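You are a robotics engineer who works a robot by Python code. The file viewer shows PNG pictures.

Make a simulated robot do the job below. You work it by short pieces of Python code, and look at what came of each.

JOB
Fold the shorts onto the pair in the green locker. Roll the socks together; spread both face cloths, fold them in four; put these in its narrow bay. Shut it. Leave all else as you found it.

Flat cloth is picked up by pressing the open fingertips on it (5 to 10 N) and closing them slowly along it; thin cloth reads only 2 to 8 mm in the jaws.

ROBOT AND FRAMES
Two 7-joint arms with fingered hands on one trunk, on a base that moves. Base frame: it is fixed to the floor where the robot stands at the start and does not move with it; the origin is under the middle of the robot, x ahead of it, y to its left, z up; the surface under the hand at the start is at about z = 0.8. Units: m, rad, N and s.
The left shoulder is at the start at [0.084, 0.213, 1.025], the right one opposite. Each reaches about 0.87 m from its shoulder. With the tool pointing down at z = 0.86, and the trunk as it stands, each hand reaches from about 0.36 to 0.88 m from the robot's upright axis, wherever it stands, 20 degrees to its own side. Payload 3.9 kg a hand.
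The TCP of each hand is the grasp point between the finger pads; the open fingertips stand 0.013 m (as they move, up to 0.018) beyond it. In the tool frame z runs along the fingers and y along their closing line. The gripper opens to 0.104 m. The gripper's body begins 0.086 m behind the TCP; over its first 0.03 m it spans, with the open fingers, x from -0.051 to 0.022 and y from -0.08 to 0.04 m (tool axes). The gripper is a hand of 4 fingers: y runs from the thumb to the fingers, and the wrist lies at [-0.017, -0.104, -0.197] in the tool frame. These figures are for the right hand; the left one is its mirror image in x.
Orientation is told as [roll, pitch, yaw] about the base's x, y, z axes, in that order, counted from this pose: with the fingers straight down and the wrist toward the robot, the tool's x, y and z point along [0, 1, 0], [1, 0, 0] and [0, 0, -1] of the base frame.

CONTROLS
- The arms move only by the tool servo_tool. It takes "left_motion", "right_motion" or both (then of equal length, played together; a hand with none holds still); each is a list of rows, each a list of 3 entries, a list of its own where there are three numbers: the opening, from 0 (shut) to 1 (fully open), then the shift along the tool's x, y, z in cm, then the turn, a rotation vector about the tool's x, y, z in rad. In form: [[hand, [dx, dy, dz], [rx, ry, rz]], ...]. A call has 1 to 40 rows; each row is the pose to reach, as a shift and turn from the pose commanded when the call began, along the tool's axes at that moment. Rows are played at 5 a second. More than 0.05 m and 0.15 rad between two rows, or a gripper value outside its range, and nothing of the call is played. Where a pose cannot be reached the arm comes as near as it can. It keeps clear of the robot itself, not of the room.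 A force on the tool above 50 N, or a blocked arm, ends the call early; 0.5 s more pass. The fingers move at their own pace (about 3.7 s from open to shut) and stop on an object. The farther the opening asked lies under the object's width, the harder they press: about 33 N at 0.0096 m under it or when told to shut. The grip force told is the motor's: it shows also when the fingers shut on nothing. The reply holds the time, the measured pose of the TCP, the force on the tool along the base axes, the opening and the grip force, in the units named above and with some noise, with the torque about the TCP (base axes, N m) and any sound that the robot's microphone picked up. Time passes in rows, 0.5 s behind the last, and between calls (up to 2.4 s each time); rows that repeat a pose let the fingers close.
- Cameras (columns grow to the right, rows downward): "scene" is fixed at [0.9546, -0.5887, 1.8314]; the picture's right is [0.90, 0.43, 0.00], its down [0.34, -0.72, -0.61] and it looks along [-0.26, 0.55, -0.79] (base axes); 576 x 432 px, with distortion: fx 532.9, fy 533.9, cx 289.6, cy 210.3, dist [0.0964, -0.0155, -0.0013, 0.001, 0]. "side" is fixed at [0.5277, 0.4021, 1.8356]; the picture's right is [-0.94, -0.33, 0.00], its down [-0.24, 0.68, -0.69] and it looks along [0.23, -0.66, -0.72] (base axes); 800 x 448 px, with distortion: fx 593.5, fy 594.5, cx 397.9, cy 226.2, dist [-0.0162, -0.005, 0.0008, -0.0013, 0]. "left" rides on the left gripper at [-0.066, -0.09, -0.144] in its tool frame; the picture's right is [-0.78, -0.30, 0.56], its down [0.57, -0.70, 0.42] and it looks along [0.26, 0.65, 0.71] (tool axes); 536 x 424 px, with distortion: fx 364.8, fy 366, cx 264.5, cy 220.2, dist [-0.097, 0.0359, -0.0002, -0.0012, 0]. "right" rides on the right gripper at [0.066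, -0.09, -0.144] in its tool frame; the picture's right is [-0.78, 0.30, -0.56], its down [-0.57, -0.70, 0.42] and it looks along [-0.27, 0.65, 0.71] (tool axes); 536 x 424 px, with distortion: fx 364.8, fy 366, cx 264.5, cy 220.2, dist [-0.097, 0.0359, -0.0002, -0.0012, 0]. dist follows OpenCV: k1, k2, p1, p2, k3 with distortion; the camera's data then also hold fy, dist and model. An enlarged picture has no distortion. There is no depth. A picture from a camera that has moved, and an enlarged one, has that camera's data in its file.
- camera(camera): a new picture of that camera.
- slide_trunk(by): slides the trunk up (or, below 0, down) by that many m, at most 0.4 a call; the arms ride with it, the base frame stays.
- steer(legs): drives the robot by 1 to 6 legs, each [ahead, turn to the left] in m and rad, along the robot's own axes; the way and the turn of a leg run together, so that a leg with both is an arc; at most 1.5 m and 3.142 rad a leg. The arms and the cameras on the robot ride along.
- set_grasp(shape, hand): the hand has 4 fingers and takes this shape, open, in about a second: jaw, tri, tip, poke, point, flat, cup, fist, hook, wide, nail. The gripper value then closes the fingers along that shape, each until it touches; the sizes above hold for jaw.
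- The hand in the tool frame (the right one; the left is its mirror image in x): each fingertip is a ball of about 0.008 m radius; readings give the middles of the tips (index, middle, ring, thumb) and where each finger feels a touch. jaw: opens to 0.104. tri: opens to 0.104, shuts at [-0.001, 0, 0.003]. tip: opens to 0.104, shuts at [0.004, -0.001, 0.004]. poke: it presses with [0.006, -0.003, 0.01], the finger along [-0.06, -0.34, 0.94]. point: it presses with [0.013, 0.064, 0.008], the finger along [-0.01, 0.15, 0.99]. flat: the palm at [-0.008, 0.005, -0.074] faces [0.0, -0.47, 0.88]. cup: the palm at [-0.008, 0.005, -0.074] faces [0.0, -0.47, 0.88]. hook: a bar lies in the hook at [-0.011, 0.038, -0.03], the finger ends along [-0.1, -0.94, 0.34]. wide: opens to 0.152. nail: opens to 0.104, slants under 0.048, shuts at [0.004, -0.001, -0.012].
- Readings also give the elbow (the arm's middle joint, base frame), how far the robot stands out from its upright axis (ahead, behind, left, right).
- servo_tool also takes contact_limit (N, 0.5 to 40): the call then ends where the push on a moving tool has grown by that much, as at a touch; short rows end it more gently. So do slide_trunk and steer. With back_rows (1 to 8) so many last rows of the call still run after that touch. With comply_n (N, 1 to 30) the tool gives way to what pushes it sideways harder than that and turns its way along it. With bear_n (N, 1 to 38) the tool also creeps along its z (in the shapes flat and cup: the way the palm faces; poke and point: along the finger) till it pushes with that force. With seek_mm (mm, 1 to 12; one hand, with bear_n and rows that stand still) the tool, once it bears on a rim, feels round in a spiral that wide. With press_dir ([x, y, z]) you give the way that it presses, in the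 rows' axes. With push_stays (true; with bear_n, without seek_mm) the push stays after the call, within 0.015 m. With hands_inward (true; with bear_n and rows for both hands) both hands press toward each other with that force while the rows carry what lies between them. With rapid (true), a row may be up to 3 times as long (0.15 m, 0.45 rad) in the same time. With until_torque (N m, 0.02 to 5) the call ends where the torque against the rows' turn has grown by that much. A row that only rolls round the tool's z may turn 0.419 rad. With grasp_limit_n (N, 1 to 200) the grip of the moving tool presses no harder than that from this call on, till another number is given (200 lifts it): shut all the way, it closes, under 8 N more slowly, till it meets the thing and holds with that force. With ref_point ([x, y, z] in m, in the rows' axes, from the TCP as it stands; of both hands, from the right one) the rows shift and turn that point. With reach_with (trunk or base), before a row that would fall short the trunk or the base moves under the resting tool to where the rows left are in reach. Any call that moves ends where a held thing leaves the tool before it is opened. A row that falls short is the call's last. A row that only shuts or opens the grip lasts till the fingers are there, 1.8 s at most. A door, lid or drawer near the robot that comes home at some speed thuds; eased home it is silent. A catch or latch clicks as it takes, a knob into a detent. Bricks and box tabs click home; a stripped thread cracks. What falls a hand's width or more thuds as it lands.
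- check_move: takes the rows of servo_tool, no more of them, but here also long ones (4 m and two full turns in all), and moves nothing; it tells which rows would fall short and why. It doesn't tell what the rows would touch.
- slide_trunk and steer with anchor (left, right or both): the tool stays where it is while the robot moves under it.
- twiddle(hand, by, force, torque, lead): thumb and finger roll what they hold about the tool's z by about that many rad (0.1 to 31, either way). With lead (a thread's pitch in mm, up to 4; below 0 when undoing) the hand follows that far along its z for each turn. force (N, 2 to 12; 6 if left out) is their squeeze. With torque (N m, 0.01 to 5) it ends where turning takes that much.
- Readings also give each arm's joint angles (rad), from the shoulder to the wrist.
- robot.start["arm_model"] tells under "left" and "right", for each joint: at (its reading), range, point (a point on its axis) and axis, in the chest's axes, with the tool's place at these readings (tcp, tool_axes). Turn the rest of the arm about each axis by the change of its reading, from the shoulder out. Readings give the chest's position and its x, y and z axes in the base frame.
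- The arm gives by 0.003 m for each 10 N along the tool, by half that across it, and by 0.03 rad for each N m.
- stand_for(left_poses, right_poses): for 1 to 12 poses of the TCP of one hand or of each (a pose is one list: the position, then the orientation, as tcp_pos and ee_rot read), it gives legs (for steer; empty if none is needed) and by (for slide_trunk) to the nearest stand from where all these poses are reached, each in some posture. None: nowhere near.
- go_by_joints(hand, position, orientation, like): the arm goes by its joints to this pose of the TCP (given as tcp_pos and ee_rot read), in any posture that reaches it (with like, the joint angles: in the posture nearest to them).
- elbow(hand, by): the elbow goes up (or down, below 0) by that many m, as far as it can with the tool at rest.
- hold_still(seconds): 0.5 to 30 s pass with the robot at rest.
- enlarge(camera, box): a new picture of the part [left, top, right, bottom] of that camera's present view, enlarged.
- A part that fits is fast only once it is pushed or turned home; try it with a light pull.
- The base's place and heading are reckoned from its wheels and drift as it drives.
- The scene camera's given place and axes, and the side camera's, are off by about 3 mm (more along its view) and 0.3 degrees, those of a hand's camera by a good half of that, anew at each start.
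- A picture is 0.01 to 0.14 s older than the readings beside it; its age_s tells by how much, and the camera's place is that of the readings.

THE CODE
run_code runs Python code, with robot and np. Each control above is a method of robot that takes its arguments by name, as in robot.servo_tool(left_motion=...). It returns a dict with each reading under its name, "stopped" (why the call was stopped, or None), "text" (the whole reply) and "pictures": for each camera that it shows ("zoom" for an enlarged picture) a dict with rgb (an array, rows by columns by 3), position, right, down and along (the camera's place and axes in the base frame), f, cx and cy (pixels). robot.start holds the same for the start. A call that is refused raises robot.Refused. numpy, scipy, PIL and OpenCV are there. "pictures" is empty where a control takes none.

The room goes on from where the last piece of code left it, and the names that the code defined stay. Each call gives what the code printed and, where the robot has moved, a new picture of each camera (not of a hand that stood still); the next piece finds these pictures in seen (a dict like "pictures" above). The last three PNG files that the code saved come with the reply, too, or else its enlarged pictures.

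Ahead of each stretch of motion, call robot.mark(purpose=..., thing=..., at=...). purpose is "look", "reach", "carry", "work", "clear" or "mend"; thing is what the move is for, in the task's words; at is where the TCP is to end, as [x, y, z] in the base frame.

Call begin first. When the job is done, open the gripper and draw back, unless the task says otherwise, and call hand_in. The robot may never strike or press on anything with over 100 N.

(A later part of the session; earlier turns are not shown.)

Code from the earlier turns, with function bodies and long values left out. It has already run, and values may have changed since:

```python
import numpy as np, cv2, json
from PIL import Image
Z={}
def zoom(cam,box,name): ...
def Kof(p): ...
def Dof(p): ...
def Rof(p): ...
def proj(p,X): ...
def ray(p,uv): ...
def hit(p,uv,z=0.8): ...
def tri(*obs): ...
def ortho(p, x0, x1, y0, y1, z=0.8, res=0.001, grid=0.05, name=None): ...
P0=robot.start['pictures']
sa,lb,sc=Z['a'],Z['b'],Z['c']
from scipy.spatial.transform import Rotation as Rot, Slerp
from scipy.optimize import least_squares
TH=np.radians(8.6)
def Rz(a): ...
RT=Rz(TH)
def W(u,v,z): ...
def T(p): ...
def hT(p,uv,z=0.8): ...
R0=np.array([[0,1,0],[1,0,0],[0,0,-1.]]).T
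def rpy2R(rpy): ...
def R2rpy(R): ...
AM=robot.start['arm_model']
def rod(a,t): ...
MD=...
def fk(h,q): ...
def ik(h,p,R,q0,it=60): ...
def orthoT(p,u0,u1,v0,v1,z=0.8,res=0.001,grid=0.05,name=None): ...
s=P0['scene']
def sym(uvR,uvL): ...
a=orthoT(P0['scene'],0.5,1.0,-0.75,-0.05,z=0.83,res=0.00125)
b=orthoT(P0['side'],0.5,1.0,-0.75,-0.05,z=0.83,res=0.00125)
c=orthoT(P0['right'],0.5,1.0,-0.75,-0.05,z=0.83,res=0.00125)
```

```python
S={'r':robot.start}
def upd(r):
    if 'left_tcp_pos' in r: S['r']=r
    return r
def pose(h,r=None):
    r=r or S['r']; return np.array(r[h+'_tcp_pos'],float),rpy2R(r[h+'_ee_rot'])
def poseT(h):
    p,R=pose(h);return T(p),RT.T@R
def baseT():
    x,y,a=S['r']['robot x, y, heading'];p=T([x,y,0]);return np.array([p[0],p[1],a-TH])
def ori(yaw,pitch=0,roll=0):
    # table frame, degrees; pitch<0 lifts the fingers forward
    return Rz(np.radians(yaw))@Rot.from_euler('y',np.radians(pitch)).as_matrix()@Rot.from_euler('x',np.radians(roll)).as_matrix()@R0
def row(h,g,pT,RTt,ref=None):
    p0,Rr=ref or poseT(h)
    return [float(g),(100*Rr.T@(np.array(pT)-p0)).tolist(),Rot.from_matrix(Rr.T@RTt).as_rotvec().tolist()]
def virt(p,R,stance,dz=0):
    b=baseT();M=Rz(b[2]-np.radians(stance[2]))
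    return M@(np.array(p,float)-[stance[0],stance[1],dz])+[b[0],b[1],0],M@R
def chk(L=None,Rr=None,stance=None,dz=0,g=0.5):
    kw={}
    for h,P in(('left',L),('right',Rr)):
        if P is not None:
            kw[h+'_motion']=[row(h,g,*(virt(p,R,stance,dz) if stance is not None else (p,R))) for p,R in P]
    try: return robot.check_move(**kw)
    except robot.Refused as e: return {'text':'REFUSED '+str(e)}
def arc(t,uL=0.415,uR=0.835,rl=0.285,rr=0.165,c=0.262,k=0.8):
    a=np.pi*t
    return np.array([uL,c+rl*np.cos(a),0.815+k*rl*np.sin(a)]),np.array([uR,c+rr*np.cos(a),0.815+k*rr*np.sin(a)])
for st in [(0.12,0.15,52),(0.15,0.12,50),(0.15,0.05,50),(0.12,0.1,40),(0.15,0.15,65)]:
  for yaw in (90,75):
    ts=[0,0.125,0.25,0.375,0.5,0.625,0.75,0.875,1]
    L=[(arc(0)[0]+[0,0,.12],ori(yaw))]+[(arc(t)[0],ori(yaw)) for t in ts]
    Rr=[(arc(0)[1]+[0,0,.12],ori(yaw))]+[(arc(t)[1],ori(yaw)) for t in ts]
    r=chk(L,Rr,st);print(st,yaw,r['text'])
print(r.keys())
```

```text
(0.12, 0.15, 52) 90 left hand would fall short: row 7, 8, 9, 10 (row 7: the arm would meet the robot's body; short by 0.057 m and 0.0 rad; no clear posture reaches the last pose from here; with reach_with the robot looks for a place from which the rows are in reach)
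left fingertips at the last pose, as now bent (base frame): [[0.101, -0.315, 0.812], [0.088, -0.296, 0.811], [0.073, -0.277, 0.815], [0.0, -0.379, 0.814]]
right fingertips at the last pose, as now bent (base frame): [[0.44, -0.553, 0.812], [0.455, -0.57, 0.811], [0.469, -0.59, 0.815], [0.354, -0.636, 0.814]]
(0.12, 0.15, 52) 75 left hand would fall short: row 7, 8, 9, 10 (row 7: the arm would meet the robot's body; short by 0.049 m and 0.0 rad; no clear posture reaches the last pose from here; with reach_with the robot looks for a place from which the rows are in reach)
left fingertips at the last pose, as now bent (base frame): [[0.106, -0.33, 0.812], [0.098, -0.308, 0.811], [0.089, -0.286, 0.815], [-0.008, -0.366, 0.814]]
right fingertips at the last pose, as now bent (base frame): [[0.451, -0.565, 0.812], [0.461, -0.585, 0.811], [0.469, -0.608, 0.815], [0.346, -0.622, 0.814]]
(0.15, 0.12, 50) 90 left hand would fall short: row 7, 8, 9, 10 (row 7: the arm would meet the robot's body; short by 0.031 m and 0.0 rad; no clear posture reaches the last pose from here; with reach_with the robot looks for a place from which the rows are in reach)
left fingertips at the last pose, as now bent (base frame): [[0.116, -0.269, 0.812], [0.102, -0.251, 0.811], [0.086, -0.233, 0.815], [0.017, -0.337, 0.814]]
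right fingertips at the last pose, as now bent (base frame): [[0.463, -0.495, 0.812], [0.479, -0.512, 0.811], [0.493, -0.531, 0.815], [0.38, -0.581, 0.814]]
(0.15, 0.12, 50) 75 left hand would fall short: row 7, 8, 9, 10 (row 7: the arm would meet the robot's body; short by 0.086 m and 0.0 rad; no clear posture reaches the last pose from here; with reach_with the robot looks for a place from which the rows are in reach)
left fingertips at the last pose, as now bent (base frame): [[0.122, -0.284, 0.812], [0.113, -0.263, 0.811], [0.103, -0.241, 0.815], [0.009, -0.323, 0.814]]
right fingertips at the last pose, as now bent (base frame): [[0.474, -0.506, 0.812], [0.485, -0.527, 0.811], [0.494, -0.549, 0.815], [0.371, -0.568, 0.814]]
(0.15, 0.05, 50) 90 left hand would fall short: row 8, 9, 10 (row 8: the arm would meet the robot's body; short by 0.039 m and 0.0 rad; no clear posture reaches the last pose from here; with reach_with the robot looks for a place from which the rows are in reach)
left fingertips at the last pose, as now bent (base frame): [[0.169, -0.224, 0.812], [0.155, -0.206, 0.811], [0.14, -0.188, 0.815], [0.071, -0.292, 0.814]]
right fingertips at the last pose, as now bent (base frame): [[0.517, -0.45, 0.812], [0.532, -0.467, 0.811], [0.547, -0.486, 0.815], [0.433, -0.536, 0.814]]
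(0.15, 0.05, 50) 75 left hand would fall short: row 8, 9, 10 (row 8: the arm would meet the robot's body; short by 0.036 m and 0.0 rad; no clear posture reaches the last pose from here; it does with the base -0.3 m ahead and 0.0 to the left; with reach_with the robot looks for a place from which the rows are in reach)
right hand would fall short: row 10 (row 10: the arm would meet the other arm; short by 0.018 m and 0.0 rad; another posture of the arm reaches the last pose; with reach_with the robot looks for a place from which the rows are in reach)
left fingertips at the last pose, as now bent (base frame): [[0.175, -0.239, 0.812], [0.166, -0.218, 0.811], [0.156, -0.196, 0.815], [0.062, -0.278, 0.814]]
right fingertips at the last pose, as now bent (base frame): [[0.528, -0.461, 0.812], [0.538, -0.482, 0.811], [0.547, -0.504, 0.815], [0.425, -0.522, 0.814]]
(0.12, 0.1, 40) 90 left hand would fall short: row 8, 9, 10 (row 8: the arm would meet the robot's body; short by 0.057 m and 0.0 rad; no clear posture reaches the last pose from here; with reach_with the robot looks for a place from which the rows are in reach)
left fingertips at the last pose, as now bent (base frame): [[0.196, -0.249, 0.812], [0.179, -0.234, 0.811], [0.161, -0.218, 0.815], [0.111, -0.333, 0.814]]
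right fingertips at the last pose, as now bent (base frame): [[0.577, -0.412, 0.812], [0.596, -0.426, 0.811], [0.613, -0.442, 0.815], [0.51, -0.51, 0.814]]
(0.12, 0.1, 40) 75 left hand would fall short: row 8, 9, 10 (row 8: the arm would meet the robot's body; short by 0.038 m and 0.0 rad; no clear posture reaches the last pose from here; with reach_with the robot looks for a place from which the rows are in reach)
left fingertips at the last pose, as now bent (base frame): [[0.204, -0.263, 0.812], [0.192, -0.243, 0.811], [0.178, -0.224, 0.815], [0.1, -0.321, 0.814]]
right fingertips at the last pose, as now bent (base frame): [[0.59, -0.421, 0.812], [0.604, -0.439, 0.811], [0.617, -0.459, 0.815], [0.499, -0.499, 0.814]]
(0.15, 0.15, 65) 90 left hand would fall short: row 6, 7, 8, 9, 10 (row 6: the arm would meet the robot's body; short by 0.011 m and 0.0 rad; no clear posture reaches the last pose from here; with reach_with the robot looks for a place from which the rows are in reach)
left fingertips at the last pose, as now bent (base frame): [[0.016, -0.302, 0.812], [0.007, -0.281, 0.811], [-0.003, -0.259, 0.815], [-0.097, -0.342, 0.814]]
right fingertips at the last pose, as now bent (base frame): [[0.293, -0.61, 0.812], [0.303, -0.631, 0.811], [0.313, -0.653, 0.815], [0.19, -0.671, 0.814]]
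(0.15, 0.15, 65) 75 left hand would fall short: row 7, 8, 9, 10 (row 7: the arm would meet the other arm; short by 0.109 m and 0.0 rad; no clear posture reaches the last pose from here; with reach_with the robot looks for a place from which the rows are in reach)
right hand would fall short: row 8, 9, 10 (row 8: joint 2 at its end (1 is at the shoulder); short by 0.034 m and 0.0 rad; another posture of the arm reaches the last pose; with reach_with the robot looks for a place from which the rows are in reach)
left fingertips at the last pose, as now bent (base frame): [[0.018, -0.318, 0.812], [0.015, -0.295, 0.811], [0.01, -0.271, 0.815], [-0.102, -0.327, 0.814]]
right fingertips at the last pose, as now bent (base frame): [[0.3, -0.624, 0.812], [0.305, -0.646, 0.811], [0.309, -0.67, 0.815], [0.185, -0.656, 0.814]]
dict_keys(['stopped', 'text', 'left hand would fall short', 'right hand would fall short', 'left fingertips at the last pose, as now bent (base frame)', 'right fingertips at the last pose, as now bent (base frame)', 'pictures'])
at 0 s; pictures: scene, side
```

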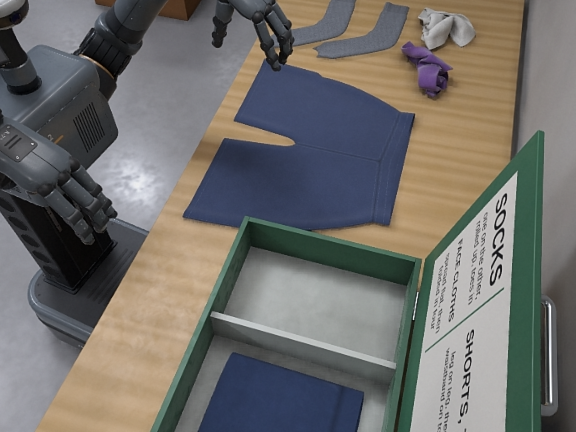

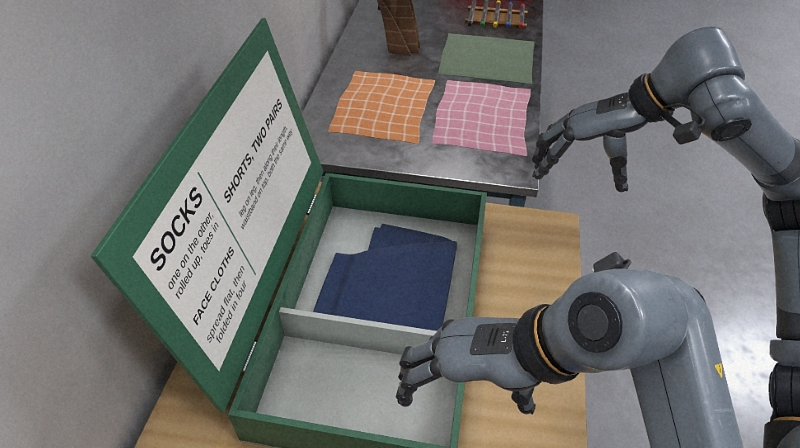

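```python
import time,itertools
def short(r):
    if 'REFUSED' in r['text']: return r['text']
    return '; '.join(h[0].upper()+':'+str(r.get(h+' hand would fall short'))[:110] for h in('left','right') if r.get(h+' hand would fall short'))
t0=time.time()
ts=[0,0.125,0.25,0.375,0.5,0.625,0.75,0.875,1]
for st in [(0.17,-0.05,40),(0.15,-0.05,35),(0.17,0.0,35),(0.17,0.0,45),(0.2,-0.1,45),(0.12,0.0,35),(0.12,0.05,30),(0.15,-0.1,40)]:
  for dz in(0,0.12):
   for y0,y1 in ((90,90),(75,60)):
    L=[(arc(0)[0]+[0,0,.12],ori(y0))]+[(arc(t)[0],ori(y0+(y1-y0)*t)) for t in ts]
    Rr=[(arc(0)[1]+[0,0,.12],ori(y0))]+[(arc(t)[1],ori(y0+(y1-y0)*t)) for t in ts]
    r=chk(L,Rr,st,dz);print(st,dz,y0,y1,short(r))
print(time.time()-t0)
```

```text
(0.17, -0.05, 40) 0 90 90 L:row 9, 10 (row 9: the arm would meet the robot's body; short by 0.018 m and 0.0 rad; the last pose is in reach; R:row 1, 2, 3, 4 (row 1: the arm is stretched; short by 0.066 m and 0.122 rad; another posture of the arm reache
(0.17, -0.05, 40) 0 75 60 L:row 9, 10 (row 9: the arm would meet the robot's body; short by 0.035 m and 0.017 rad; the last pose is in rea; R:row 1, 2, 3 (row 1: the arm is stretched; short by 0.036 m and 0.035 rad; another posture of the arm reaches t
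(0.17, -0.05, 40) 0.12 90 90 L:row 8, 9, 10 (row 8: the arm would meet the robot's body; short by 0.058 m and 0.0 rad; the last pose is in re; R:row 1, 2, 3, 4 (row 1: the arm is stretched; short by 0.048 m and 0.07 rad; another posture of the arm reaches
(0.17, -0.05, 40) 0.12 75 60 L:row 6, 7, 8, 9, 10 (row 6: joint 4, 6 at its end (1 is at the shoulder); short by 0.112 m and 0.035 rad; the l; R:row 1, 2, 3 (row 1: the arm is stretched; short by 0.021 m and 0.017 rad; another posture of the arm reaches t
(0.15, -0.05, 35) 0 90 90 L:row 9, 10 (row 9: the arm would meet the robot's body; short by 0.012 m and 0.0 rad; the last pose is in reach; R:row 1, 2, 3, 4, 5 (row 1: the arm is stretched; short by 0.113 m and 0.192 rad; another posture of the arm rea
(0.15, -0.05, 35) 0 75 60 L:row 9, 10 (row 9: the arm would meet the robot's body; short by 0.033 m and 0.017 rad; the last pose is in rea; R:row 1, 2, 3, 4, 5 (row 1: the arm is stretched; short by 0.089 m and 0.105 rad; another posture of the arm rea
(0.15, -0.05, 35) 0.12 90 90 L:row 8, 9, 10 (row 8: the arm would meet the robot's body; short by 0.02 m and 0.0 rad; another posture of the ; R:row 1, 2, 3, 4, 5 (row 1: the arm is stretched; short by 0.096 m and 0.14 rad; another posture of the arm reac
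(0.15, -0.05, 35) 0.12 75 60 L:row 5, 6, 7, 8, 9, 10 (row 5: joint 3, 4 at its end (1 is at the shoulder); short by 0.024 m and 0.017 rad; th; R:row 1, 2, 3, 4 (row 1: the arm is stretched; short by 0.07 m and 0.07 rad; another posture of the arm reaches 
(0.17, 0.0, 35) 0 90 90 L:row 9, 10 (row 9: the arm would meet the robot's body; short by 0.033 m and 0.0 rad; the last pose is in reach; R:row 1, 2, 3 (row 1: the arm is stretched; short by 0.043 m and 0.087 rad; another posture of the arm reaches t
(0.17, 0.0, 35) 0 75 60 L:row 9, 10 (row 9: the arm would meet the robot's body; short by 0.054 m and 0.017 rad; the last pose is in rea; R:row 1 (row 1: the arm is stretched; short by 0.012 m and 0.017 rad; another posture of the arm reaches the las
(0.17, 0.0, 35) 0.12 90 90 L:row 6, 8, 9, 10 (row 6: joint 1, 4 at its end (1 is at the shoulder); short by 0.111 m and 0.0 rad; the last p; R:row 1, 2, 3 (row 1: the arm is stretched; short by 0.024 m and 0.035 rad; another posture of the arm reaches t
(0.17, 0.0, 35) 0.12 75 60 L:row 5, 6, 7, 8, 9, 10 (row 5: joint 4, 6 at its end (1 is at the shoulder); short by 0.104 m and 0.035 rad; th; R:row 2 (row 2: the arm is stretched; short by 0.04 m and 0.0 rad; another posture of the arm reaches the last p
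(0.17, 0.0, 45) 0 90 90 L:row 9, 10 (row 9: the arm would meet the robot's body; short by 0.048 m and 0.0 rad; no clear posture reaches 
(0.17, 0.0, 45) 0 75 60 L:row 9, 10 (row 9: the arm would meet the robot's body; short by 0.078 m and 0.035 rad; the last pose is in rea
(0.17, 0.0, 45) 0.12 90 90 L:row 7, 8, 9, 10 (row 7: the arm would meet the robot's body; short by 0.008 m and 0.0 rad; no clear posture re
(0.17, 0.0, 45) 0.12 75 60 L:row 6, 7, 8, 9, 10 (row 6: joint 4, 6 at its end (1 is at the shoulder); short by 0.111 m and 0.035 rad; no cl
(0.2, -0.1, 45) 0 90 90 L:row 9, 10 (row 9: the arm would meet the robot's body; short by 0.024 m and 0.0 rad; the last pose is in reach; R:row 1, 2, 3, 4 (row 1: the arm is stretched; short by 0.064 m and 0.087 rad; another posture of the arm reache
(0.2, -0.1, 45) 0 75 60 L:row 9, 10 (row 9: the arm would meet the robot's body; short by 0.081 m and 0.035 rad; the last pose is in rea; R:row 1, 2, 3 (row 1: the arm is stretched; short by 0.036 m and 0.035 rad; another posture of the arm reaches t
(0.2, -0.1, 45) 0.12 90 90 L:row 8, 9, 10 (row 8: the arm would meet the robot's body; short by 0.063 m and 0.0 rad; the last pose is in re; R:row 1, 2, 3, 4 (row 1: the arm is stretched; short by 0.045 m and 0.052 rad; another posture of the arm reache
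(0.2, -0.1, 45) 0.12 75 60 L:row 6, 7, 8, 9, 10 (row 6: joint 4, 6 at its end (1 is at the shoulder); short by 0.074 m and 0.035 rad; the l; R:row 1, 2, 3 (row 1: the arm is stretched; short by 0.019 m and 0.017 rad; another posture of the arm reaches t
(0.12, 0.0, 35) 0 90 90 L:row 9, 10 (row 9: the arm would meet the robot's body; short by 0.024 m and 0.0 rad; no clear posture reaches ; R:row 1, 2, 3, 4, 5 (row 1: the arm is stretched; short by 0.096 m and 0.175 rad; another posture of the arm rea
(0.12, 0.0, 35) 0 75 60 L:row 9, 10 (row 9: the arm would meet the robot's body; short by 0.029 m and 0.017 rad; the last pose is in rea; R:row 1, 2, 3, 4 (row 1: the arm is stretched; short by 0.07 m and 0.105 rad; another posture of the arm reaches
(0.12, 0.0, 35) 0.12 90 90 L:row 8, 9, 10 (row 8: the arm would meet the robot's body; short by 0.029 m and 0.0 rad; no clear posture reach; R:row 1, 2, 3, 4, 5 (row 1: the arm is stretched; short by 0.08 m and 0.122 rad; another posture of the arm reac
(0.12, 0.0, 35) 0.12 75 60 L:row 8, 9, 10 (row 8: the arm would meet the robot's body; short by 0.057 m and 0.017 rad; the last pose is in ; R:row 1, 2, 3, 4 (row 1: the arm is stretched; short by 0.048 m and 0.052 rad; another posture of the arm reache
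(0.12, 0.05, 30) 0 90 90 L:row 9, 10 (row 9: the arm would meet the robot's body; short by 0.054 m and 0.0 rad; no clear posture reaches ; R:row 1, 2, 3, 4, 5 (row 1: the arm is stretched; short by 0.079 m and 0.14 rad; another posture of the arm reac
(0.12, 0.05, 30) 0 75 60 L:row 9, 10 (row 9: the arm would meet the robot's body; short by 0.02 m and 0.0 rad; no clear posture reaches t; R:row 1, 2, 3 (row 1: the arm is stretched; short by 0.049 m and 0.07 rad; another posture of the arm reaches th
(0.12, 0.05, 30) 0.12 90 90 L:row 8, 9, 10 (row 8: the arm would meet the robot's body; short by 0.054 m and 0.0 rad; no clear posture reach; R:row 1, 2, 3, 4, 5 (row 1: the arm is stretched; short by 0.063 m and 0.122 rad; another posture of the arm rea
(0.12, 0.05, 30) 0.12 75 60 L:row 4, 5, 6, 7, 8, 9, 10 (row 4: joint 4, 6 at its end (1 is at the shoulder); short by 0.006 m and 0.0 rad; t; R:row 1, 2, 3 (row 1: the arm is stretched; short by 0.033 m and 0.035 rad; another posture of the arm reaches t
(0.15, -0.1, 40) 0 90 90 L:row 9, 10 (row 9: the arm would meet the robot's body; short by 0.012 m and 0.0 rad; the last pose is in reach; R:row 1, 2, 3, 4, 5, 6 (row 1: the arm is stretched; short by 0.138 m and 0.209 rad; another posture of the arm 
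(0.15, -0.1, 40) 0 75 60 L:row 9, 10 (row 9: the arm would meet the robot's body; short by 0.032 m and 0.017 rad; the last pose is in rea; R:row 1, 2, 3, 4, 5 (row 1: the arm is stretched; short by 0.115 m and 0.122 rad; another posture of the arm rea
(0.15, -0.1, 40) 0.12 90 90 L:row 9, 10 (row 9: the arm would meet the robot's body; short by 0.065 m and 0.0 rad; another posture of the ar; R:row 1, 2, 3, 4, 5 (row 1: the arm is stretched; short by 0.121 m and 0.175 rad; another posture of the arm rea
(0.15, -0.1, 40) 0.12 75 60 L:row 7, 8, 9, 10 (row 7: joint 4, 6 at its end (1 is at the shoulder); short by 0.112 m and 0.035 rad; the last; R:row 1, 2, 3, 4, 5 (row 1: the arm is stretched; short by 0.096 m and 0.105 rad; another posture of the arm rea
42.527878522872925
at 0 s; pictures: scene, side
```

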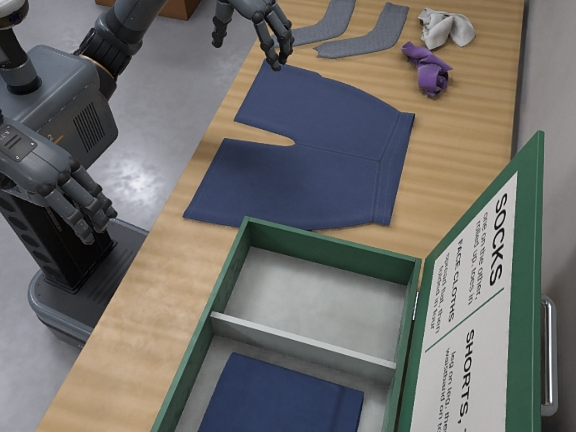

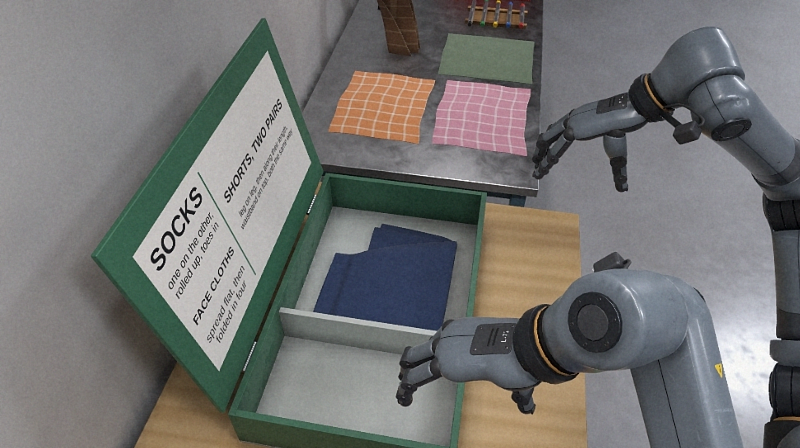

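```python
t0=time.time()
ts=[0.5,0.625,0.75,0.875,1]
for st in [(0.03,-0.02,30),(0.05,-0.05,30),(0.07,-0.1,30),(0.05,-0.1,22),(0.1,-0.15,30),(0.05,0.0,20),(0.0,0.0,20),(0.08,-0.15,40)]:
  for dz in(0,):
   for y0,y1 in ((90,90),(75,75),(60,60)):
    L=[(arc(t)[0],ori(y0+(y1-y0)*t)) for t in ts]
    Rr=[(arc(t)[1],ori(y0+(y1-y0)*t)) for t in ts]
    r=chk(L,Rr,st,dz);print(st,dz,y0,y1,short(r))
print(time.time()-t0)
```

```text
(0.03, -0.02, 30) 0 90 90 L:row 3, 4, 5 (row 3: the arm would meet the other arm; short by 0.03 m and 0.0 rad; no clear posture reaches th; R:row 1, 2, 3, 4, 5 (row 1: the arm is stretched; short by 0.116 m and 0.244 rad; no clear posture reaches the l
(0.03, -0.02, 30) 0 75 75 L:row 3, 4, 5 (row 3: the arm would meet the other arm; short by 0.02 m and 0.0 rad; another posture of the arm ; R:row 1, 2, 3 (row 1: the arm is stretched; short by 0.087 m and 0.122 rad; another posture of the arm reaches t
(0.03, -0.02, 30) 0 60 60 L:row 5 (row 5: the arm would meet the robot's body; short by 0.067 m and 0.0 rad; another posture of the arm re; R:row 1, 2 (row 1: the arm is stretched; short by 0.061 m and 0.07 rad; another posture of the arm reaches the l
(0.05, -0.05, 30) 0 90 90 L:row 3, 4, 5 (row 3: the arm would meet the other arm; short by 0.007 m and 0.0 rad; another posture of the arm; R:row 1, 2, 3, 4, 5 (row 1: the arm is stretched; short by 0.112 m and 0.227 rad; no clear posture reaches the l
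(0.05, -0.05, 30) 0 75 75 L:row 5 (row 5: the arm would meet the other arm; short by 0.032 m and 0.0 rad; another posture of the arm reach; R:row 1, 2, 3 (row 1: the arm is stretched; short by 0.085 m and 0.122 rad; another posture of the arm reaches t
(0.05, -0.05, 30) 0 60 60 R:row 1, 2 (row 1: the arm is stretched; short by 0.058 m and 0.07 rad; another posture of the arm reaches the l
(0.07, -0.1, 30) 0 90 90 L:row 4, 5 (row 4: the arm would meet the other arm; short by 0.053 m and 0.0 rad; another posture of the arm re; R:row 1, 2, 3, 4 (row 1: the arm is stretched; short by 0.125 m and 0.244 rad; another posture of the arm reache
(0.07, -0.1, 30) 0 75 75 R:row 1, 2, 3 (row 1: the arm is stretched; short by 0.097 m and 0.14 rad; another posture of the arm reaches th
(0.07, -0.1, 30) 0 60 60 R:row 1, 2 (row 1: the arm is stretched; short by 0.076 m and 0.087 rad; another posture of the arm reaches the 
(0.05, -0.1, 22) 0 90 90 L:row 4, 5 (row 4: the arm would meet the other arm; short by 0.063 m and 0.0 rad; another posture of the arm re; R:row 1, 2, 3, 4, 5 (row 1: the arm is stretched; short by 0.184 m and 0.367 rad; no clear posture reaches the l
(0.05, -0.1, 22) 0 75 75 L:row 4, 5 (row 4: the arm would meet the other arm; short by 0.084 m and 0.0 rad; another posture of the arm re; R:row 1, 2, 3, 4, 5 (row 1: the arm is stretched; short by 0.162 m and 0.244 rad; no clear posture reaches the l
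(0.05, -0.1, 22) 0 60 60 L:row 3, 4, 5 (row 3: the arm would meet the other arm; short by 0.004 m and 0.0 rad; another posture of the arm; R:row 1, 2, 3, 4 (row 1: the arm is stretched; short by 0.145 m and 0.157 rad; another posture of the arm reache
(0.1, -0.15, 30) 0 90 90 R:row 1, 2, 3, 4 (row 1: the arm is stretched; short by 0.133 m and 0.244 rad; another posture of the arm reache
(0.1, -0.15, 30) 0 75 75 R:row 1, 2, 3 (row 1: the arm is stretched; short by 0.109 m and 0.14 rad; another posture of the arm reaches th
(0.1, -0.15, 30) 0 60 60 R:row 1, 2 (row 1: the arm is stretched; short by 0.088 m and 0.07 rad; another posture of the arm reaches the l
(0.05, 0.0, 20) 0 90 90 L:row 3, 4, 5 (row 3: the arm would meet the other arm; short by 0.022 m and 0.0 rad; another posture of the arm; R:row 1, 2, 3, 4, 5 (row 1: the arm is stretched; short by 0.128 m and 0.297 rad; no clear posture reaches the l
(0.05, 0.0, 20) 0 75 75 L:row 3, 4, 5 (row 3: the arm would meet the other arm; short by 0.048 m and 0.0 rad; another posture of the arm; R:row 1, 2, 3, 4 (row 1: the arm is stretched; short by 0.099 m and 0.175 rad; another posture of the arm reache
(0.05, 0.0, 20) 0 60 60 L:row 5 (row 5: the arm would meet the other arm; short by 0.067 m and 0.0 rad; another posture of the arm reach; R:row 1, 2, 3 (row 1: the arm is stretched; short by 0.074 m and 0.105 rad; another posture of the arm reaches t
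(0.0, 0.0, 20) 0 90 90 L:row 3, 4 (row 3: the arm would meet the other arm; short by 0.052 m and 0.0 rad; another posture of the arm re; R:row 1, 2, 3, 4, 5 (row 1: the arm is stretched; short by 0.186 m and 0.384 rad; no clear posture reaches the l
(0.0, 0.0, 20) 0 75 75 L:row 3, 4, 5 (row 3: the arm would meet the other arm; short by 0.064 m and 0.0 rad; another posture of the arm; R:row 1, 2, 3, 4, 5 (row 1: the arm is stretched; short by 0.162 m and 0.279 rad; no clear posture reaches the l
(0.0, 0.0, 20) 0 60 60 L:row 3, 4, 5 (row 3: the arm would meet the other arm; short by 0.05 m and 0.0 rad; another posture of the arm ; R:row 1, 2, 3, 4, 5 (row 1: the arm is stretched; short by 0.14 m and 0.175 rad; no clear posture reaches the la
(0.08, -0.15, 40) 0 90 90 R:row 1, 2, 3 (row 1: the arm is stretched; short by 0.105 m and 0.192 rad; another posture of the arm reaches t
(0.08, -0.15, 40) 0 75 75 R:row 1, 2 (row 1: the arm is stretched; short by 0.075 m and 0.087 rad; another posture of the arm reaches the 
(0.08, -0.15, 40) 0 60 60 R:row 1, 2 (row 1: the arm is stretched; short by 0.054 m and 0.035 rad; another posture of the arm reaches the 
22.631860971450806
at 0 s; pictures: scene, side
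```

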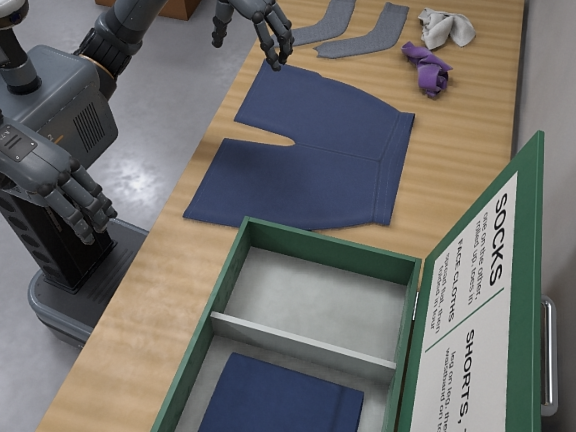

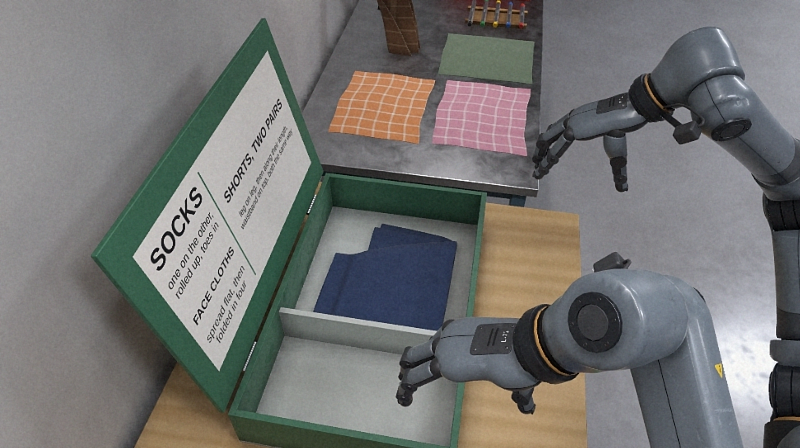

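```python
from scipy.interpolate import PchipInterpolator
def dense(h,wps,start=None,g0=None):
    # wps: list of (pos, R, g); returns f(s), s in 0..len(wps)
    p0,Rr=start or poseT(h)
    g0=G[h] if g0 is None else g0
    P=np.array([p0]+[np.array(w[0],float) for w in wps]);Rs=Rot.from_matrix([Rr]+[w[1] for w in wps]);gs=np.array([g0]+[w[2] for w in wps])
    return P,Rs,gs
G={'left':1.0,'right':1.0}
def plan(L=None,Rr=None,step=0.04,rstep=0.12,ease=True,starts={}):
    D={h:dense(h,w,starts.get(h)) for h,w in(('left',L),('right',Rr)) if w is not None}
    n=len(next(iter(D.values()))[0])
    seg=np.zeros(n-1)
    for P,Rs,gs in D.values():
        seg=np.maximum(seg,np.maximum(np.linalg.norm(np.diff(P,axis=0),axis=1)/step,(Rs[1:]*Rs[:-1].inv()).magnitude()/rstep))
    seg=np.maximum(seg,0.3);k=np.r_[0,np.cumsum(seg)]
    F={h:(PchipInterpolator(k,P),Slerp(k,Rs),gs) for h,(P,Rs,gs) in D.items()}
    ss=np.linspace(0,k[-1],1500);c=np.zeros(1499)
    for fp,fr,gs in F.values():
        pp=fp(ss);rr=fr(ss)
        c=np.maximum(c,np.maximum(np.linalg.norm(np.diff(pp,axis=0),axis=1)/step,(rr[1:]*rr[:-1].inv()).magnitude()/rstep))
    c=np.r_[0,np.cumsum(c+1e-9)];tot=c[-1]
    if ease and tot>2.0:
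        m=int(np.ceil(tot-1.0));marks=np.r_[0.5,0.5+(tot-1.0)*np.arange(1,m+1)/m,tot-0.15,tot]
    else:
        m=max(1,int(np.ceil(tot)));marks=tot*np.arange(1,m+1)/m
    sv=np.clip(np.interp(marks,c,ss),0,k[-1])
    return {h:[(fp(x),fr(x).as_matrix(),float(np.interp(x,k,gs))) for x in sv] for h,(fp,fr,gs) in F.items()}
def brief(r):
    out=['t=%.1f stopped=%s'%(r['time'],r['stopped'])]
    for h in('left','right'):
        p,R=pose(h,r);e=np.degrees(R2rpy(RT.T@R))
        out.append('%s uvz %s rpy %s F %s w %.4f gf %.1f elbow %s'%(h[0].upper(),T(p).round(4),e.round(1),T(r[h+'_wrist_force']).round(1),r[h+'_width'],r[h+'_gripper_force'],T(r[h+'_elbow']).round(2)))
    b=baseT();out.append('base %.3f %.3f %.1f chest z %.3f'%(b[0],b[1],np.degrees(b[2]),r['chest position'][2]))
    known=('time','left_','right_','trunk travel','robot x','stands out','chest ')
    out+=[l for l in r['text'].split('\n') if not l.startswith(known) or 'touch' in l or 'mean' in l]
    print('\n'.join(out))
def play(Pl,show=True,**kw):
    n=len(next(iter(Pl.values())));i=0
    while i<n:
        j=min(n,i+40)
        args={h+'_motion':[row(h,g,p,R) for p,R,g in P[i:j]] for h,P in Pl.items()}
        r=upd(robot.servo_tool(**args,**kw))
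        for h,P in Pl.items(): G[h]=P[j-1][2]
        if r['stopped']:break
        i=j
    if show:brief(r)
    return r
def cplan(Pl,stance=None,dz=0):
    a={h:[(p,R) for p,R,g in P] for h,P in Pl.items()}
    n=len(next(iter(a.values())));idx=np.unique(np.linspace(0,n-1,min(n,40)).round().astype(int))
    a={h:[P[i] for i in idx] for h,P in a.items()}
    return short(chk(a.get('left'),a.get('right'),stance,dz))
def go(L=None,Rr=None,step=0.04,rstep=0.12,ease=True,check=True,show=True,**kw):
    Pl=plan(L,Rr,step,rstep,ease)
    if check:
        c=cplan(Pl)
        if c: raise RuntimeError('not played: '+c)
    return play(Pl,show,**kw)
def mark(purpose,thing,at): robot.mark(purpose=purpose,thing=thing,at=[round(float(x),3) for x in W(*at)])
def legs_end(legs,b=None):
    b=np.array(baseT() if b is None else b,float)
    for d,a in legs:
        c=d*(np.sinc(a/2/np.pi));b[:2]+=c*np.array([np.cos(b[2]+a/2),np.sin(b[2]+a/2)]);b[2]+=a
    return (b[0],b[1],np.degrees(b[2]))
A=legs_end([[0.08,0],[0.1,0.96]]);print(A)
ts=[0,0.125,0.25,0.375,0.5,0.625,0.7,0.75]
L=[(arc(0)[0]+[0,0,.12],ori(80))]+[(arc(t)[0],ori(80)) for t in ts]
Rr=[(arc(0)[1]+[0,0,.12],ori(80))]+[(arc(t)[1],ori(80)) for t in ts]
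print(short(chk(L,Rr,A)))
for legs in([[-0.15,0]],[[-0.15,-0.1]],[[-0.18,-0.1]],[[-0.13,-0.15]]):
    B=legs_end(legs,[A[0],A[1],np.radians(A[2])])
    ts=[0.7,0.75,0.875,1]
    print(legs,np.round(B,3),short(chk([(arc(t)[0],ori(75)) for t in ts],[(arc(t)[1],ori(75)) for t in ts],B)))
```

```text
(np.float64(0.17182399825049788), np.float64(0.01607731831643933), np.float64(46.46124411207211))
L:row 7 (row 7: the arm would meet the robot's body; short by 0.012 m and 0.0 rad; another posture of the arm re
[[-0.15, 0]] [ 0.068 -0.093 46.461] L:row 3, 4 (row 3: the arm would meet the robot's body; short by 0.005 m and 0.0 rad; another posture of the arm
[[-0.15, -0.1]] [ 0.063 -0.087 40.732] L:row 4 (row 4: the arm would meet the robot's body; short by 0.067 m and 0.0 rad; another posture of the arm re
[[-0.18, -0.1]] [ 0.042 -0.108 40.732] 
[[-0.13, -0.15]] [ 0.076 -0.071 37.867] L:row 4 (row 4: the arm would meet the robot's body; short by 0.066 m and 0.0 rad; another posture of the arm re
at 0 s; pictures: scene, side
```

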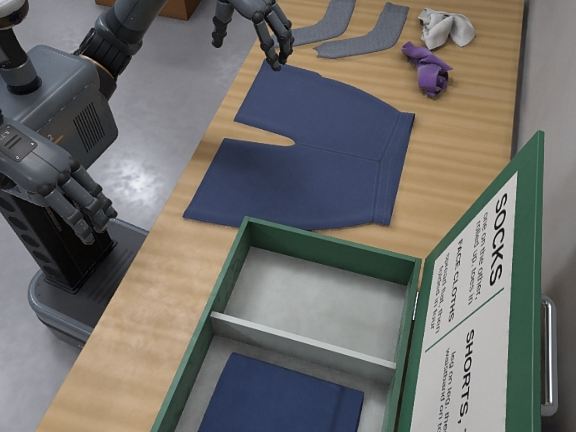

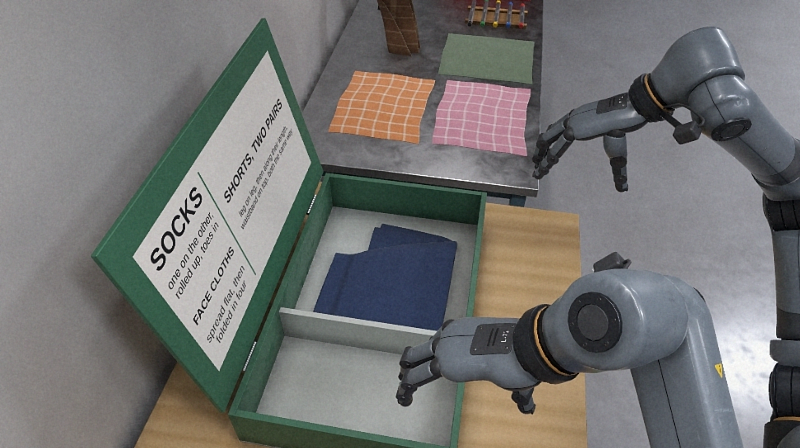

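```python
mark('reach','shorts',(0.415,0.547,0.815))
r=upd(robot.steer(legs=[[0.08,0],[0.1,0.96]]));brief(r)
print(r['text'])
```

```text
t=3.8 stopped=None
L uvz [0.5054 0.4737 1.2649] rpy [ 0.1  0.1 45.6] F [ 0.4 -0.3 -0.1] w 0.1038 gf 0.0 elbow [0.14 0.41 1.24]
R uvz [0.7338 0.1556 1.26  ] rpy [-0.1 -0.3 45.9] F [-0.2  0.2  0.3] w 0.1038 gf 0.0 elbow [ 0.58 -0.17  1.21]
base 0.171 0.021 45.9 chest z 0.991
time: 3.8
left_tcp_pos: [0.4289, 0.544, 1.2649]
left_ee_rot: [0.002, 0.002, 0.946]
left_wrist_force: [0.4, -0.2, -0.1]
left_moment: [0.04, 0.05, 0.03]
left_width: 0.1038
left_gripper_force: 0.0
left_shape: jaw
left_fingertips: [[-0.0119, 0.0592, 0.0032], [0.012, 0.0601, 0.0039], [0.0351, 0.0598, -0.0004], [-0.0001, -0.0596, 0.0016]]
left_joint angles: [2.374, 0.899, -1.379, 1.223, 1.782, -1.716, 0.859]
left_elbow: [0.08, 0.4231, 1.245]
right_tcp_pos: [0.7023, 0.2636, 1.26]
right_ee_rot: [-0.002, -0.005, 0.951]
right_wrist_force: [-0.2, 0.2, 0.3]
right_moment: [-0.05, -0.02, -0.02]
right_width: 0.1038
right_gripper_force: 0.0
right_shape: jaw
right_fingertips: [[0.0122, 0.0591, 0.0032], [-0.011, 0.06, 0.0039], [-0.0348, 0.0607, 0.0003], [-0.0004, -0.0601, 0.0008]]
right_joint angles: [2.574, 1.503, -1.66, 1.525, 1.906, -1.714, 0.555]
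right_elbow: [0.603, -0.0778, 1.2088]
trunk travel left (down, up): [-0.444, 0.496]
robot x, y, heading: [0.1656, 0.0464, 0.951]
stands out: [0.64, 0.24, 0.36, 0.5]
chest position: [0.1663, 0.0457, 0.9909]
chest axes: [[0.5818, 0.8133, -0.0004], [-0.8133, 0.5818, -0.0002], [0.0001, 0.0005, 1.0]]
at 4 s; pictures: scene, right, left, side
```

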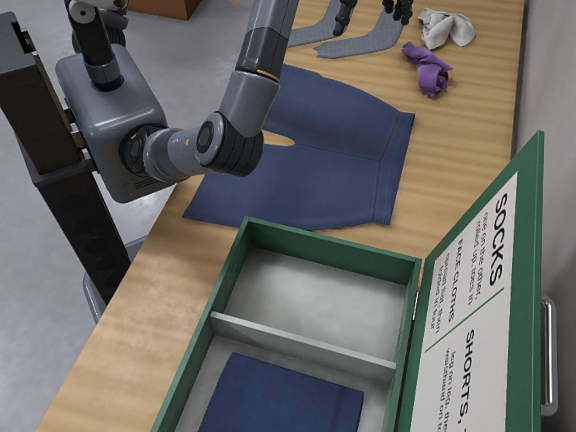

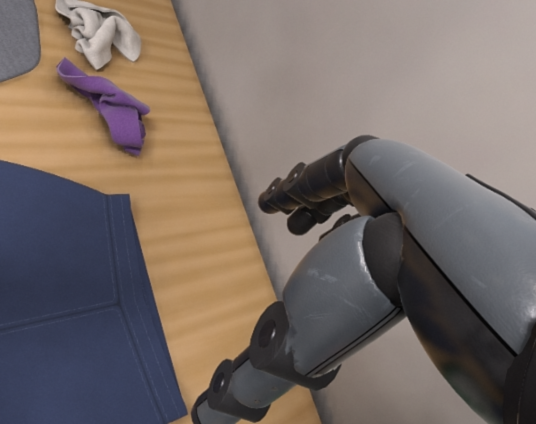

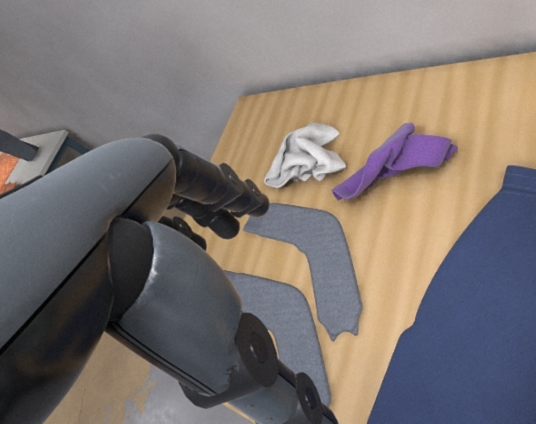

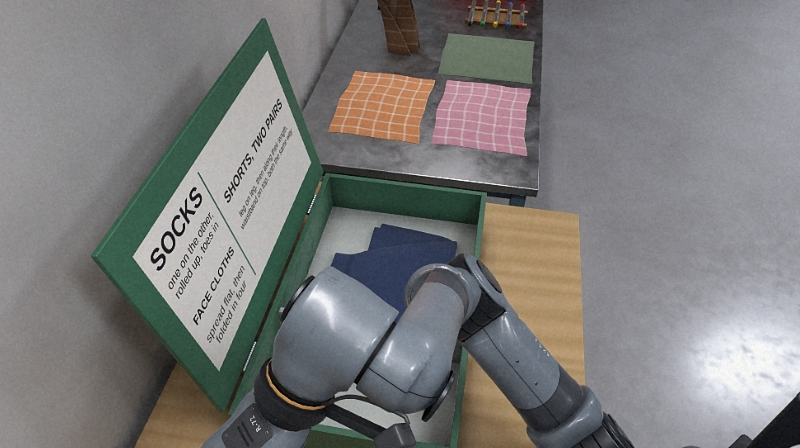

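```python
P1=dict(seen)
a=orthoT(P0['scene'],0.3,1.15,0.0,1.25,res=0.002,z=0.803)
b=orthoT(P1['left'],0.3,1.15,0.0,1.25,res=0.002,z=0.803)
c=orthoT(P1['right'],0.3,1.15,0.0,1.25,res=0.002,z=0.803)
Image.fromarray(np.vstack([np.hstack([a,b]),np.hstack([c,(a//2+b//2)])])).save('a.png')
print(hT(P1['right'],(129,194),0.803),hT(P1['right'],(187,414),0.803),hT(P1['left'],(507,166),0.803),hT(P0['scene'],(414.5,113.5),0.803),hT(P0['scene'],(390,225),0.803))
print('hemL',hT(P0['scene'],(266,57),0.803),'hemR',hT(P0['scene'],(183,217),0.803))
```

```text
[0.8693 0.4531 0.803 ] [0.8705 0.0576 0.803 ] [0.865 0.444 0.803] [0.8656 0.4623 0.803 ] [0.8697 0.0608 0.803 ]
hemL [0.3869 0.5862 0.803 ] hemR [ 0.3886 -0.0585  0.803 ]
at 4 s; pictures: a.png
```

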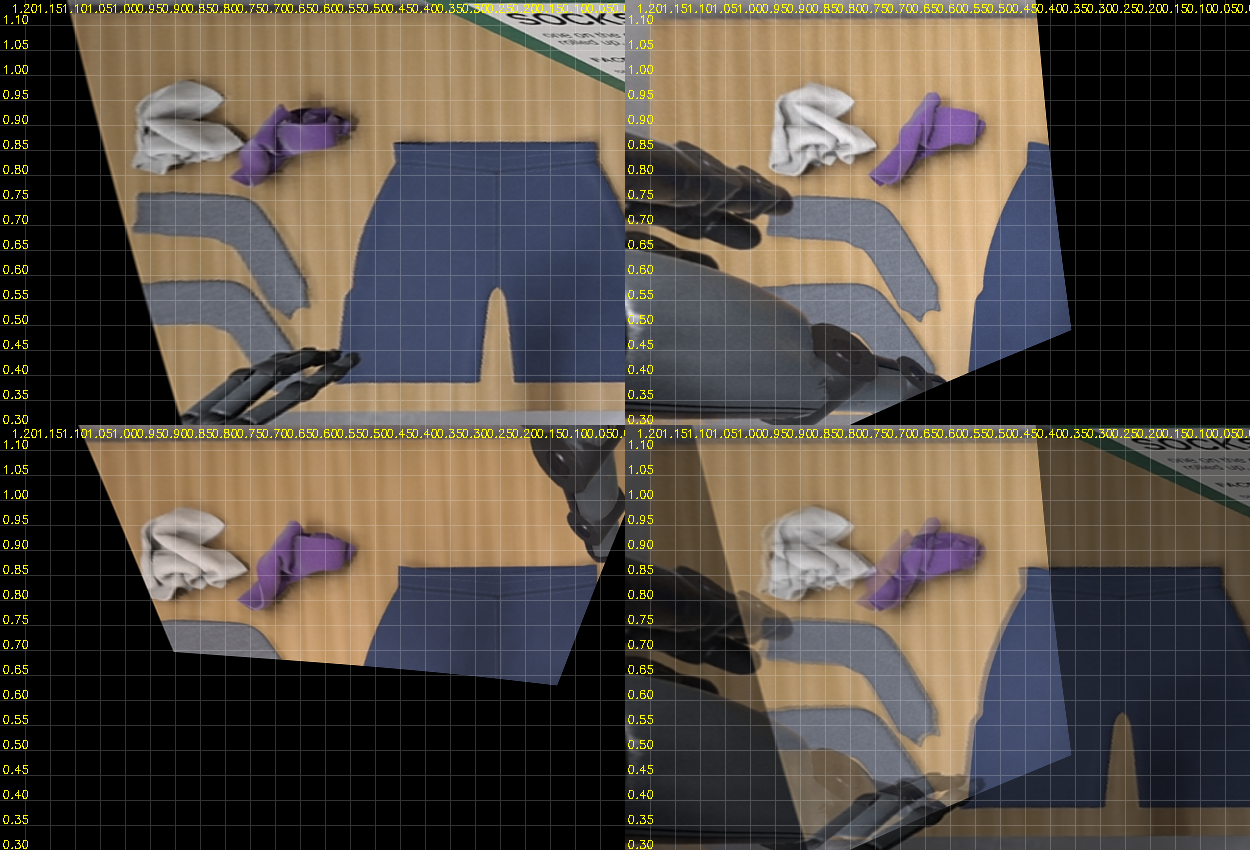

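```python
mark('reach','shorts',(0.415,0.535,0.815))
go(L=[((0.425,0.53,0.98),ori(78),0.55),((0.415,0.535,0.87),ori(80),0.55)],
   Rr=[((0.825,0.40,0.98),ori(78),0.55),((0.835,0.418,0.87),ori(80),0.55)])
print(S['r']['left_fingertips'],S['r']['right_fingertips'])
```

```text
t=7.3 stopped=None
L uvz [0.4152 0.5346 0.8698] rpy [-0.1  0.1 79.8] F [0.6 0.  0.1] w 0.0570 gf 0.0 elbow [0.04 0.5  1.14]
R uvz [0.8353 0.4178 0.87  ] rpy [ 0.1  0.2 79.8] F [-0.4 -0.1  0.2] w 0.0570 gf 0.0 elbow [0.66 0.01 1.09]
base 0.171 0.021 45.9 chest z 0.991
left joints allow a turn about the tool's z of: [4.538, -1.92]
right joints allow a turn about the tool's z of: [1.92, -0.524]
[[-0.0105, 0.0365, 0.0037], [0.011, 0.036, 0.0038], [0.0337, 0.0366, 0.0005], [0.0002, -0.0365, 0.003]] [[0.0095, 0.0361, 0.0041], [-0.0105, 0.0368, 0.0043], [-0.033, 0.0363, 0.0001], [0.0005, -0.0376, 0.0033]]
at 7 s; pictures: scene, right, left, side
```

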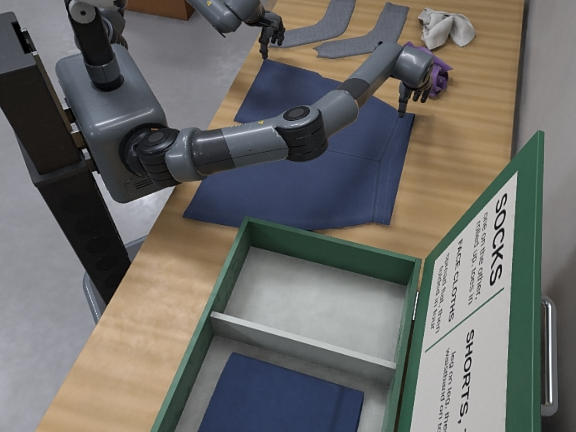

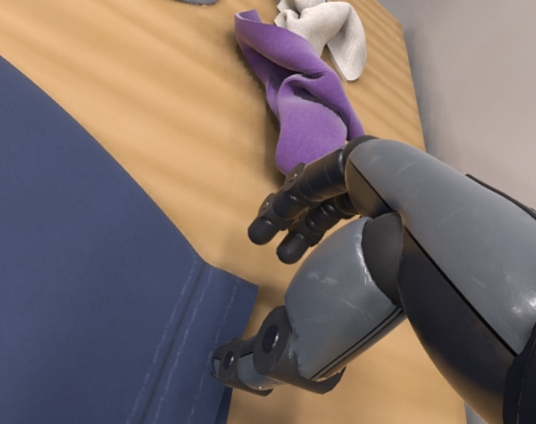

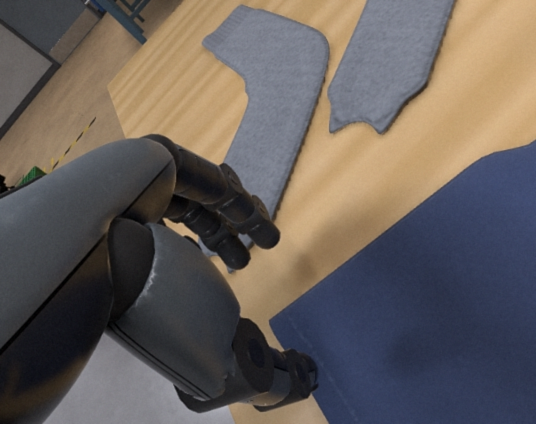

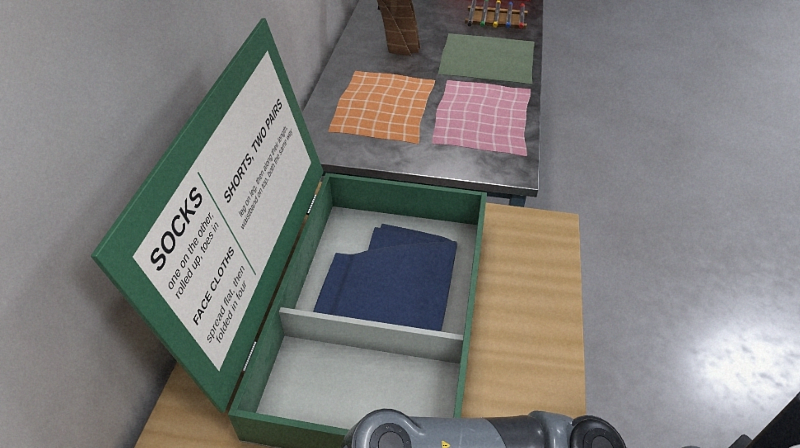

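```python
P2=dict(seen)
for z in(0.8,0.805): print(hT(P2['right'],(258,287),z),hT(P2['left'],(270,321),z))
X,e=tri((P2['right'],(258,287)),(P1['right'],(129,194)));print(T(X),e)
X,e=tri((P2['left'],(331,134)),(P1['left'],(333,340)));print(T(X),e)
def tips(h):
    p,R=poseT(h);return np.array([p+R@np.array(t) for t in S['r'][h+'_fingertips']])
print(tips('left'),tips('right'))
a=orthoT(P2['left'],0.3,0.65,0.4,0.8,res=0.0007,z=0.803)
b=orthoT(P2['right'],0.65,1.0,0.3,0.7,res=0.0007,z=0.803)
Image.fromarray(np.hstack([a,b])).save('a.png')
```

```text
[0.8719 0.4581 0.8   ] [0.3814 0.5655 0.8   ]
[0.8692 0.4553 0.805 ] [0.3833 0.5625 0.805 ]
[0.8669 0.4516 0.8088] [0.0014291754509269368, 0.001429175450926958]
[0.5094 0.6634 0.7943] [0.0006642459562317313, 0.0006642459562317495]
[[0.432  0.5687 0.866 ]
 [0.4108 0.572  0.8659]
 [0.3885 0.5766 0.8692]
 [0.4086 0.4987 0.8669]] [[0.8323 0.455  0.8658]
 [0.8521 0.4521 0.8655]
 [0.8742 0.4477 0.8697]
 [0.8281 0.3809 0.8669]]
Traceback (most recent call last):
  File "code14", line 11, in <module>
    Image.fromarray(np.hstack([a,b])).save('a.png')
                    ~~~~~~~~~^^^^^^^
ValueError: all the input array dimensions except for the concatenation axis must match exactly, but along dimension 0, the array at index 0 has size 501 and the array at index 1 has size 500
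at 7 s; pictures: none, as the robot has not moved
```

```python
def still(g): return [float(g),[0,0,0],[0,0,0]]
def press(hands,n=8,N=7,show=True):
    r=upd(robot.servo_tool(**{h+'_motion':[still(G[h])]*n for h in hands},bear_n=N))
    if show:brief(r)
    return r
def pinch(hands,N=7,n=8,pre=6,show=True,**kw):
    a={h+'_motion':[still(G[h])]*pre+[still(G[h]*(1-(i+1)/n)) for i in range(n)]+[still(0)]*2 for h in hands}
    r=upd(robot.servo_tool(**a,bear_n=N,**kw))
    for h in hands:G[h]=0.0
    if show:brief(r)
    return r
go(L=[((0.414,0.518,0.84),ori(80),0.55),((0.414,0.518,0.822),ori(80),0.55)],
   Rr=[((0.833,0.411,0.84),ori(82),0.55),((0.833,0.411,0.822),ori(82),0.55)],step=0.025)
press(['left','right'],n=7)
```

```text
t=8.7 stopped=None
L uvz [0.4139 0.5183 0.8222] rpy [ 0.1 -0.3 80.3] F [0.1 0.1 0.2] w 0.0570 gf 0.0 elbow [0.05 0.5  1.12]
R uvz [0.8332 0.4113 0.8225] rpy [-0.3 -0.3 82. ] F [0.  0.2 0.2] w 0.0570 gf 0.0 elbow [0.66 0.   1.08]
base 0.171 0.021 45.9 chest z 0.991
left joints allow a turn about the tool's z of: [4.712, -1.222]
right joints allow a turn about the tool's z of: [2.094, -0.524]
t=10.3 stopped=None
L uvz [0.4135 0.5181 0.8125] rpy [-0.1 -0.3 80.3] F [0.  0.7 7.5] w 0.0570 gf 0.0 elbow [0.06 0.51 1.12]
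R uvz [0.8327 0.4113 0.819 ] rpy [-0.5 -0.5 81.9] F [1.1 0.8 6.4] w 0.0570 gf 0.1 elbow [0.66 0.   1.07]
base 0.171 0.021 45.9 chest z 0.991
left_mean force: [0.15, 0.41, 3.13]
right_mean force: [0.51, 0.5, 4.52]
left joints allow a turn about the tool's z of: [4.712, -1.745]
right joints allow a turn about the tool's z of: [2.094, -0.524]
at 10 s; pictures: scene, right, left, side
```

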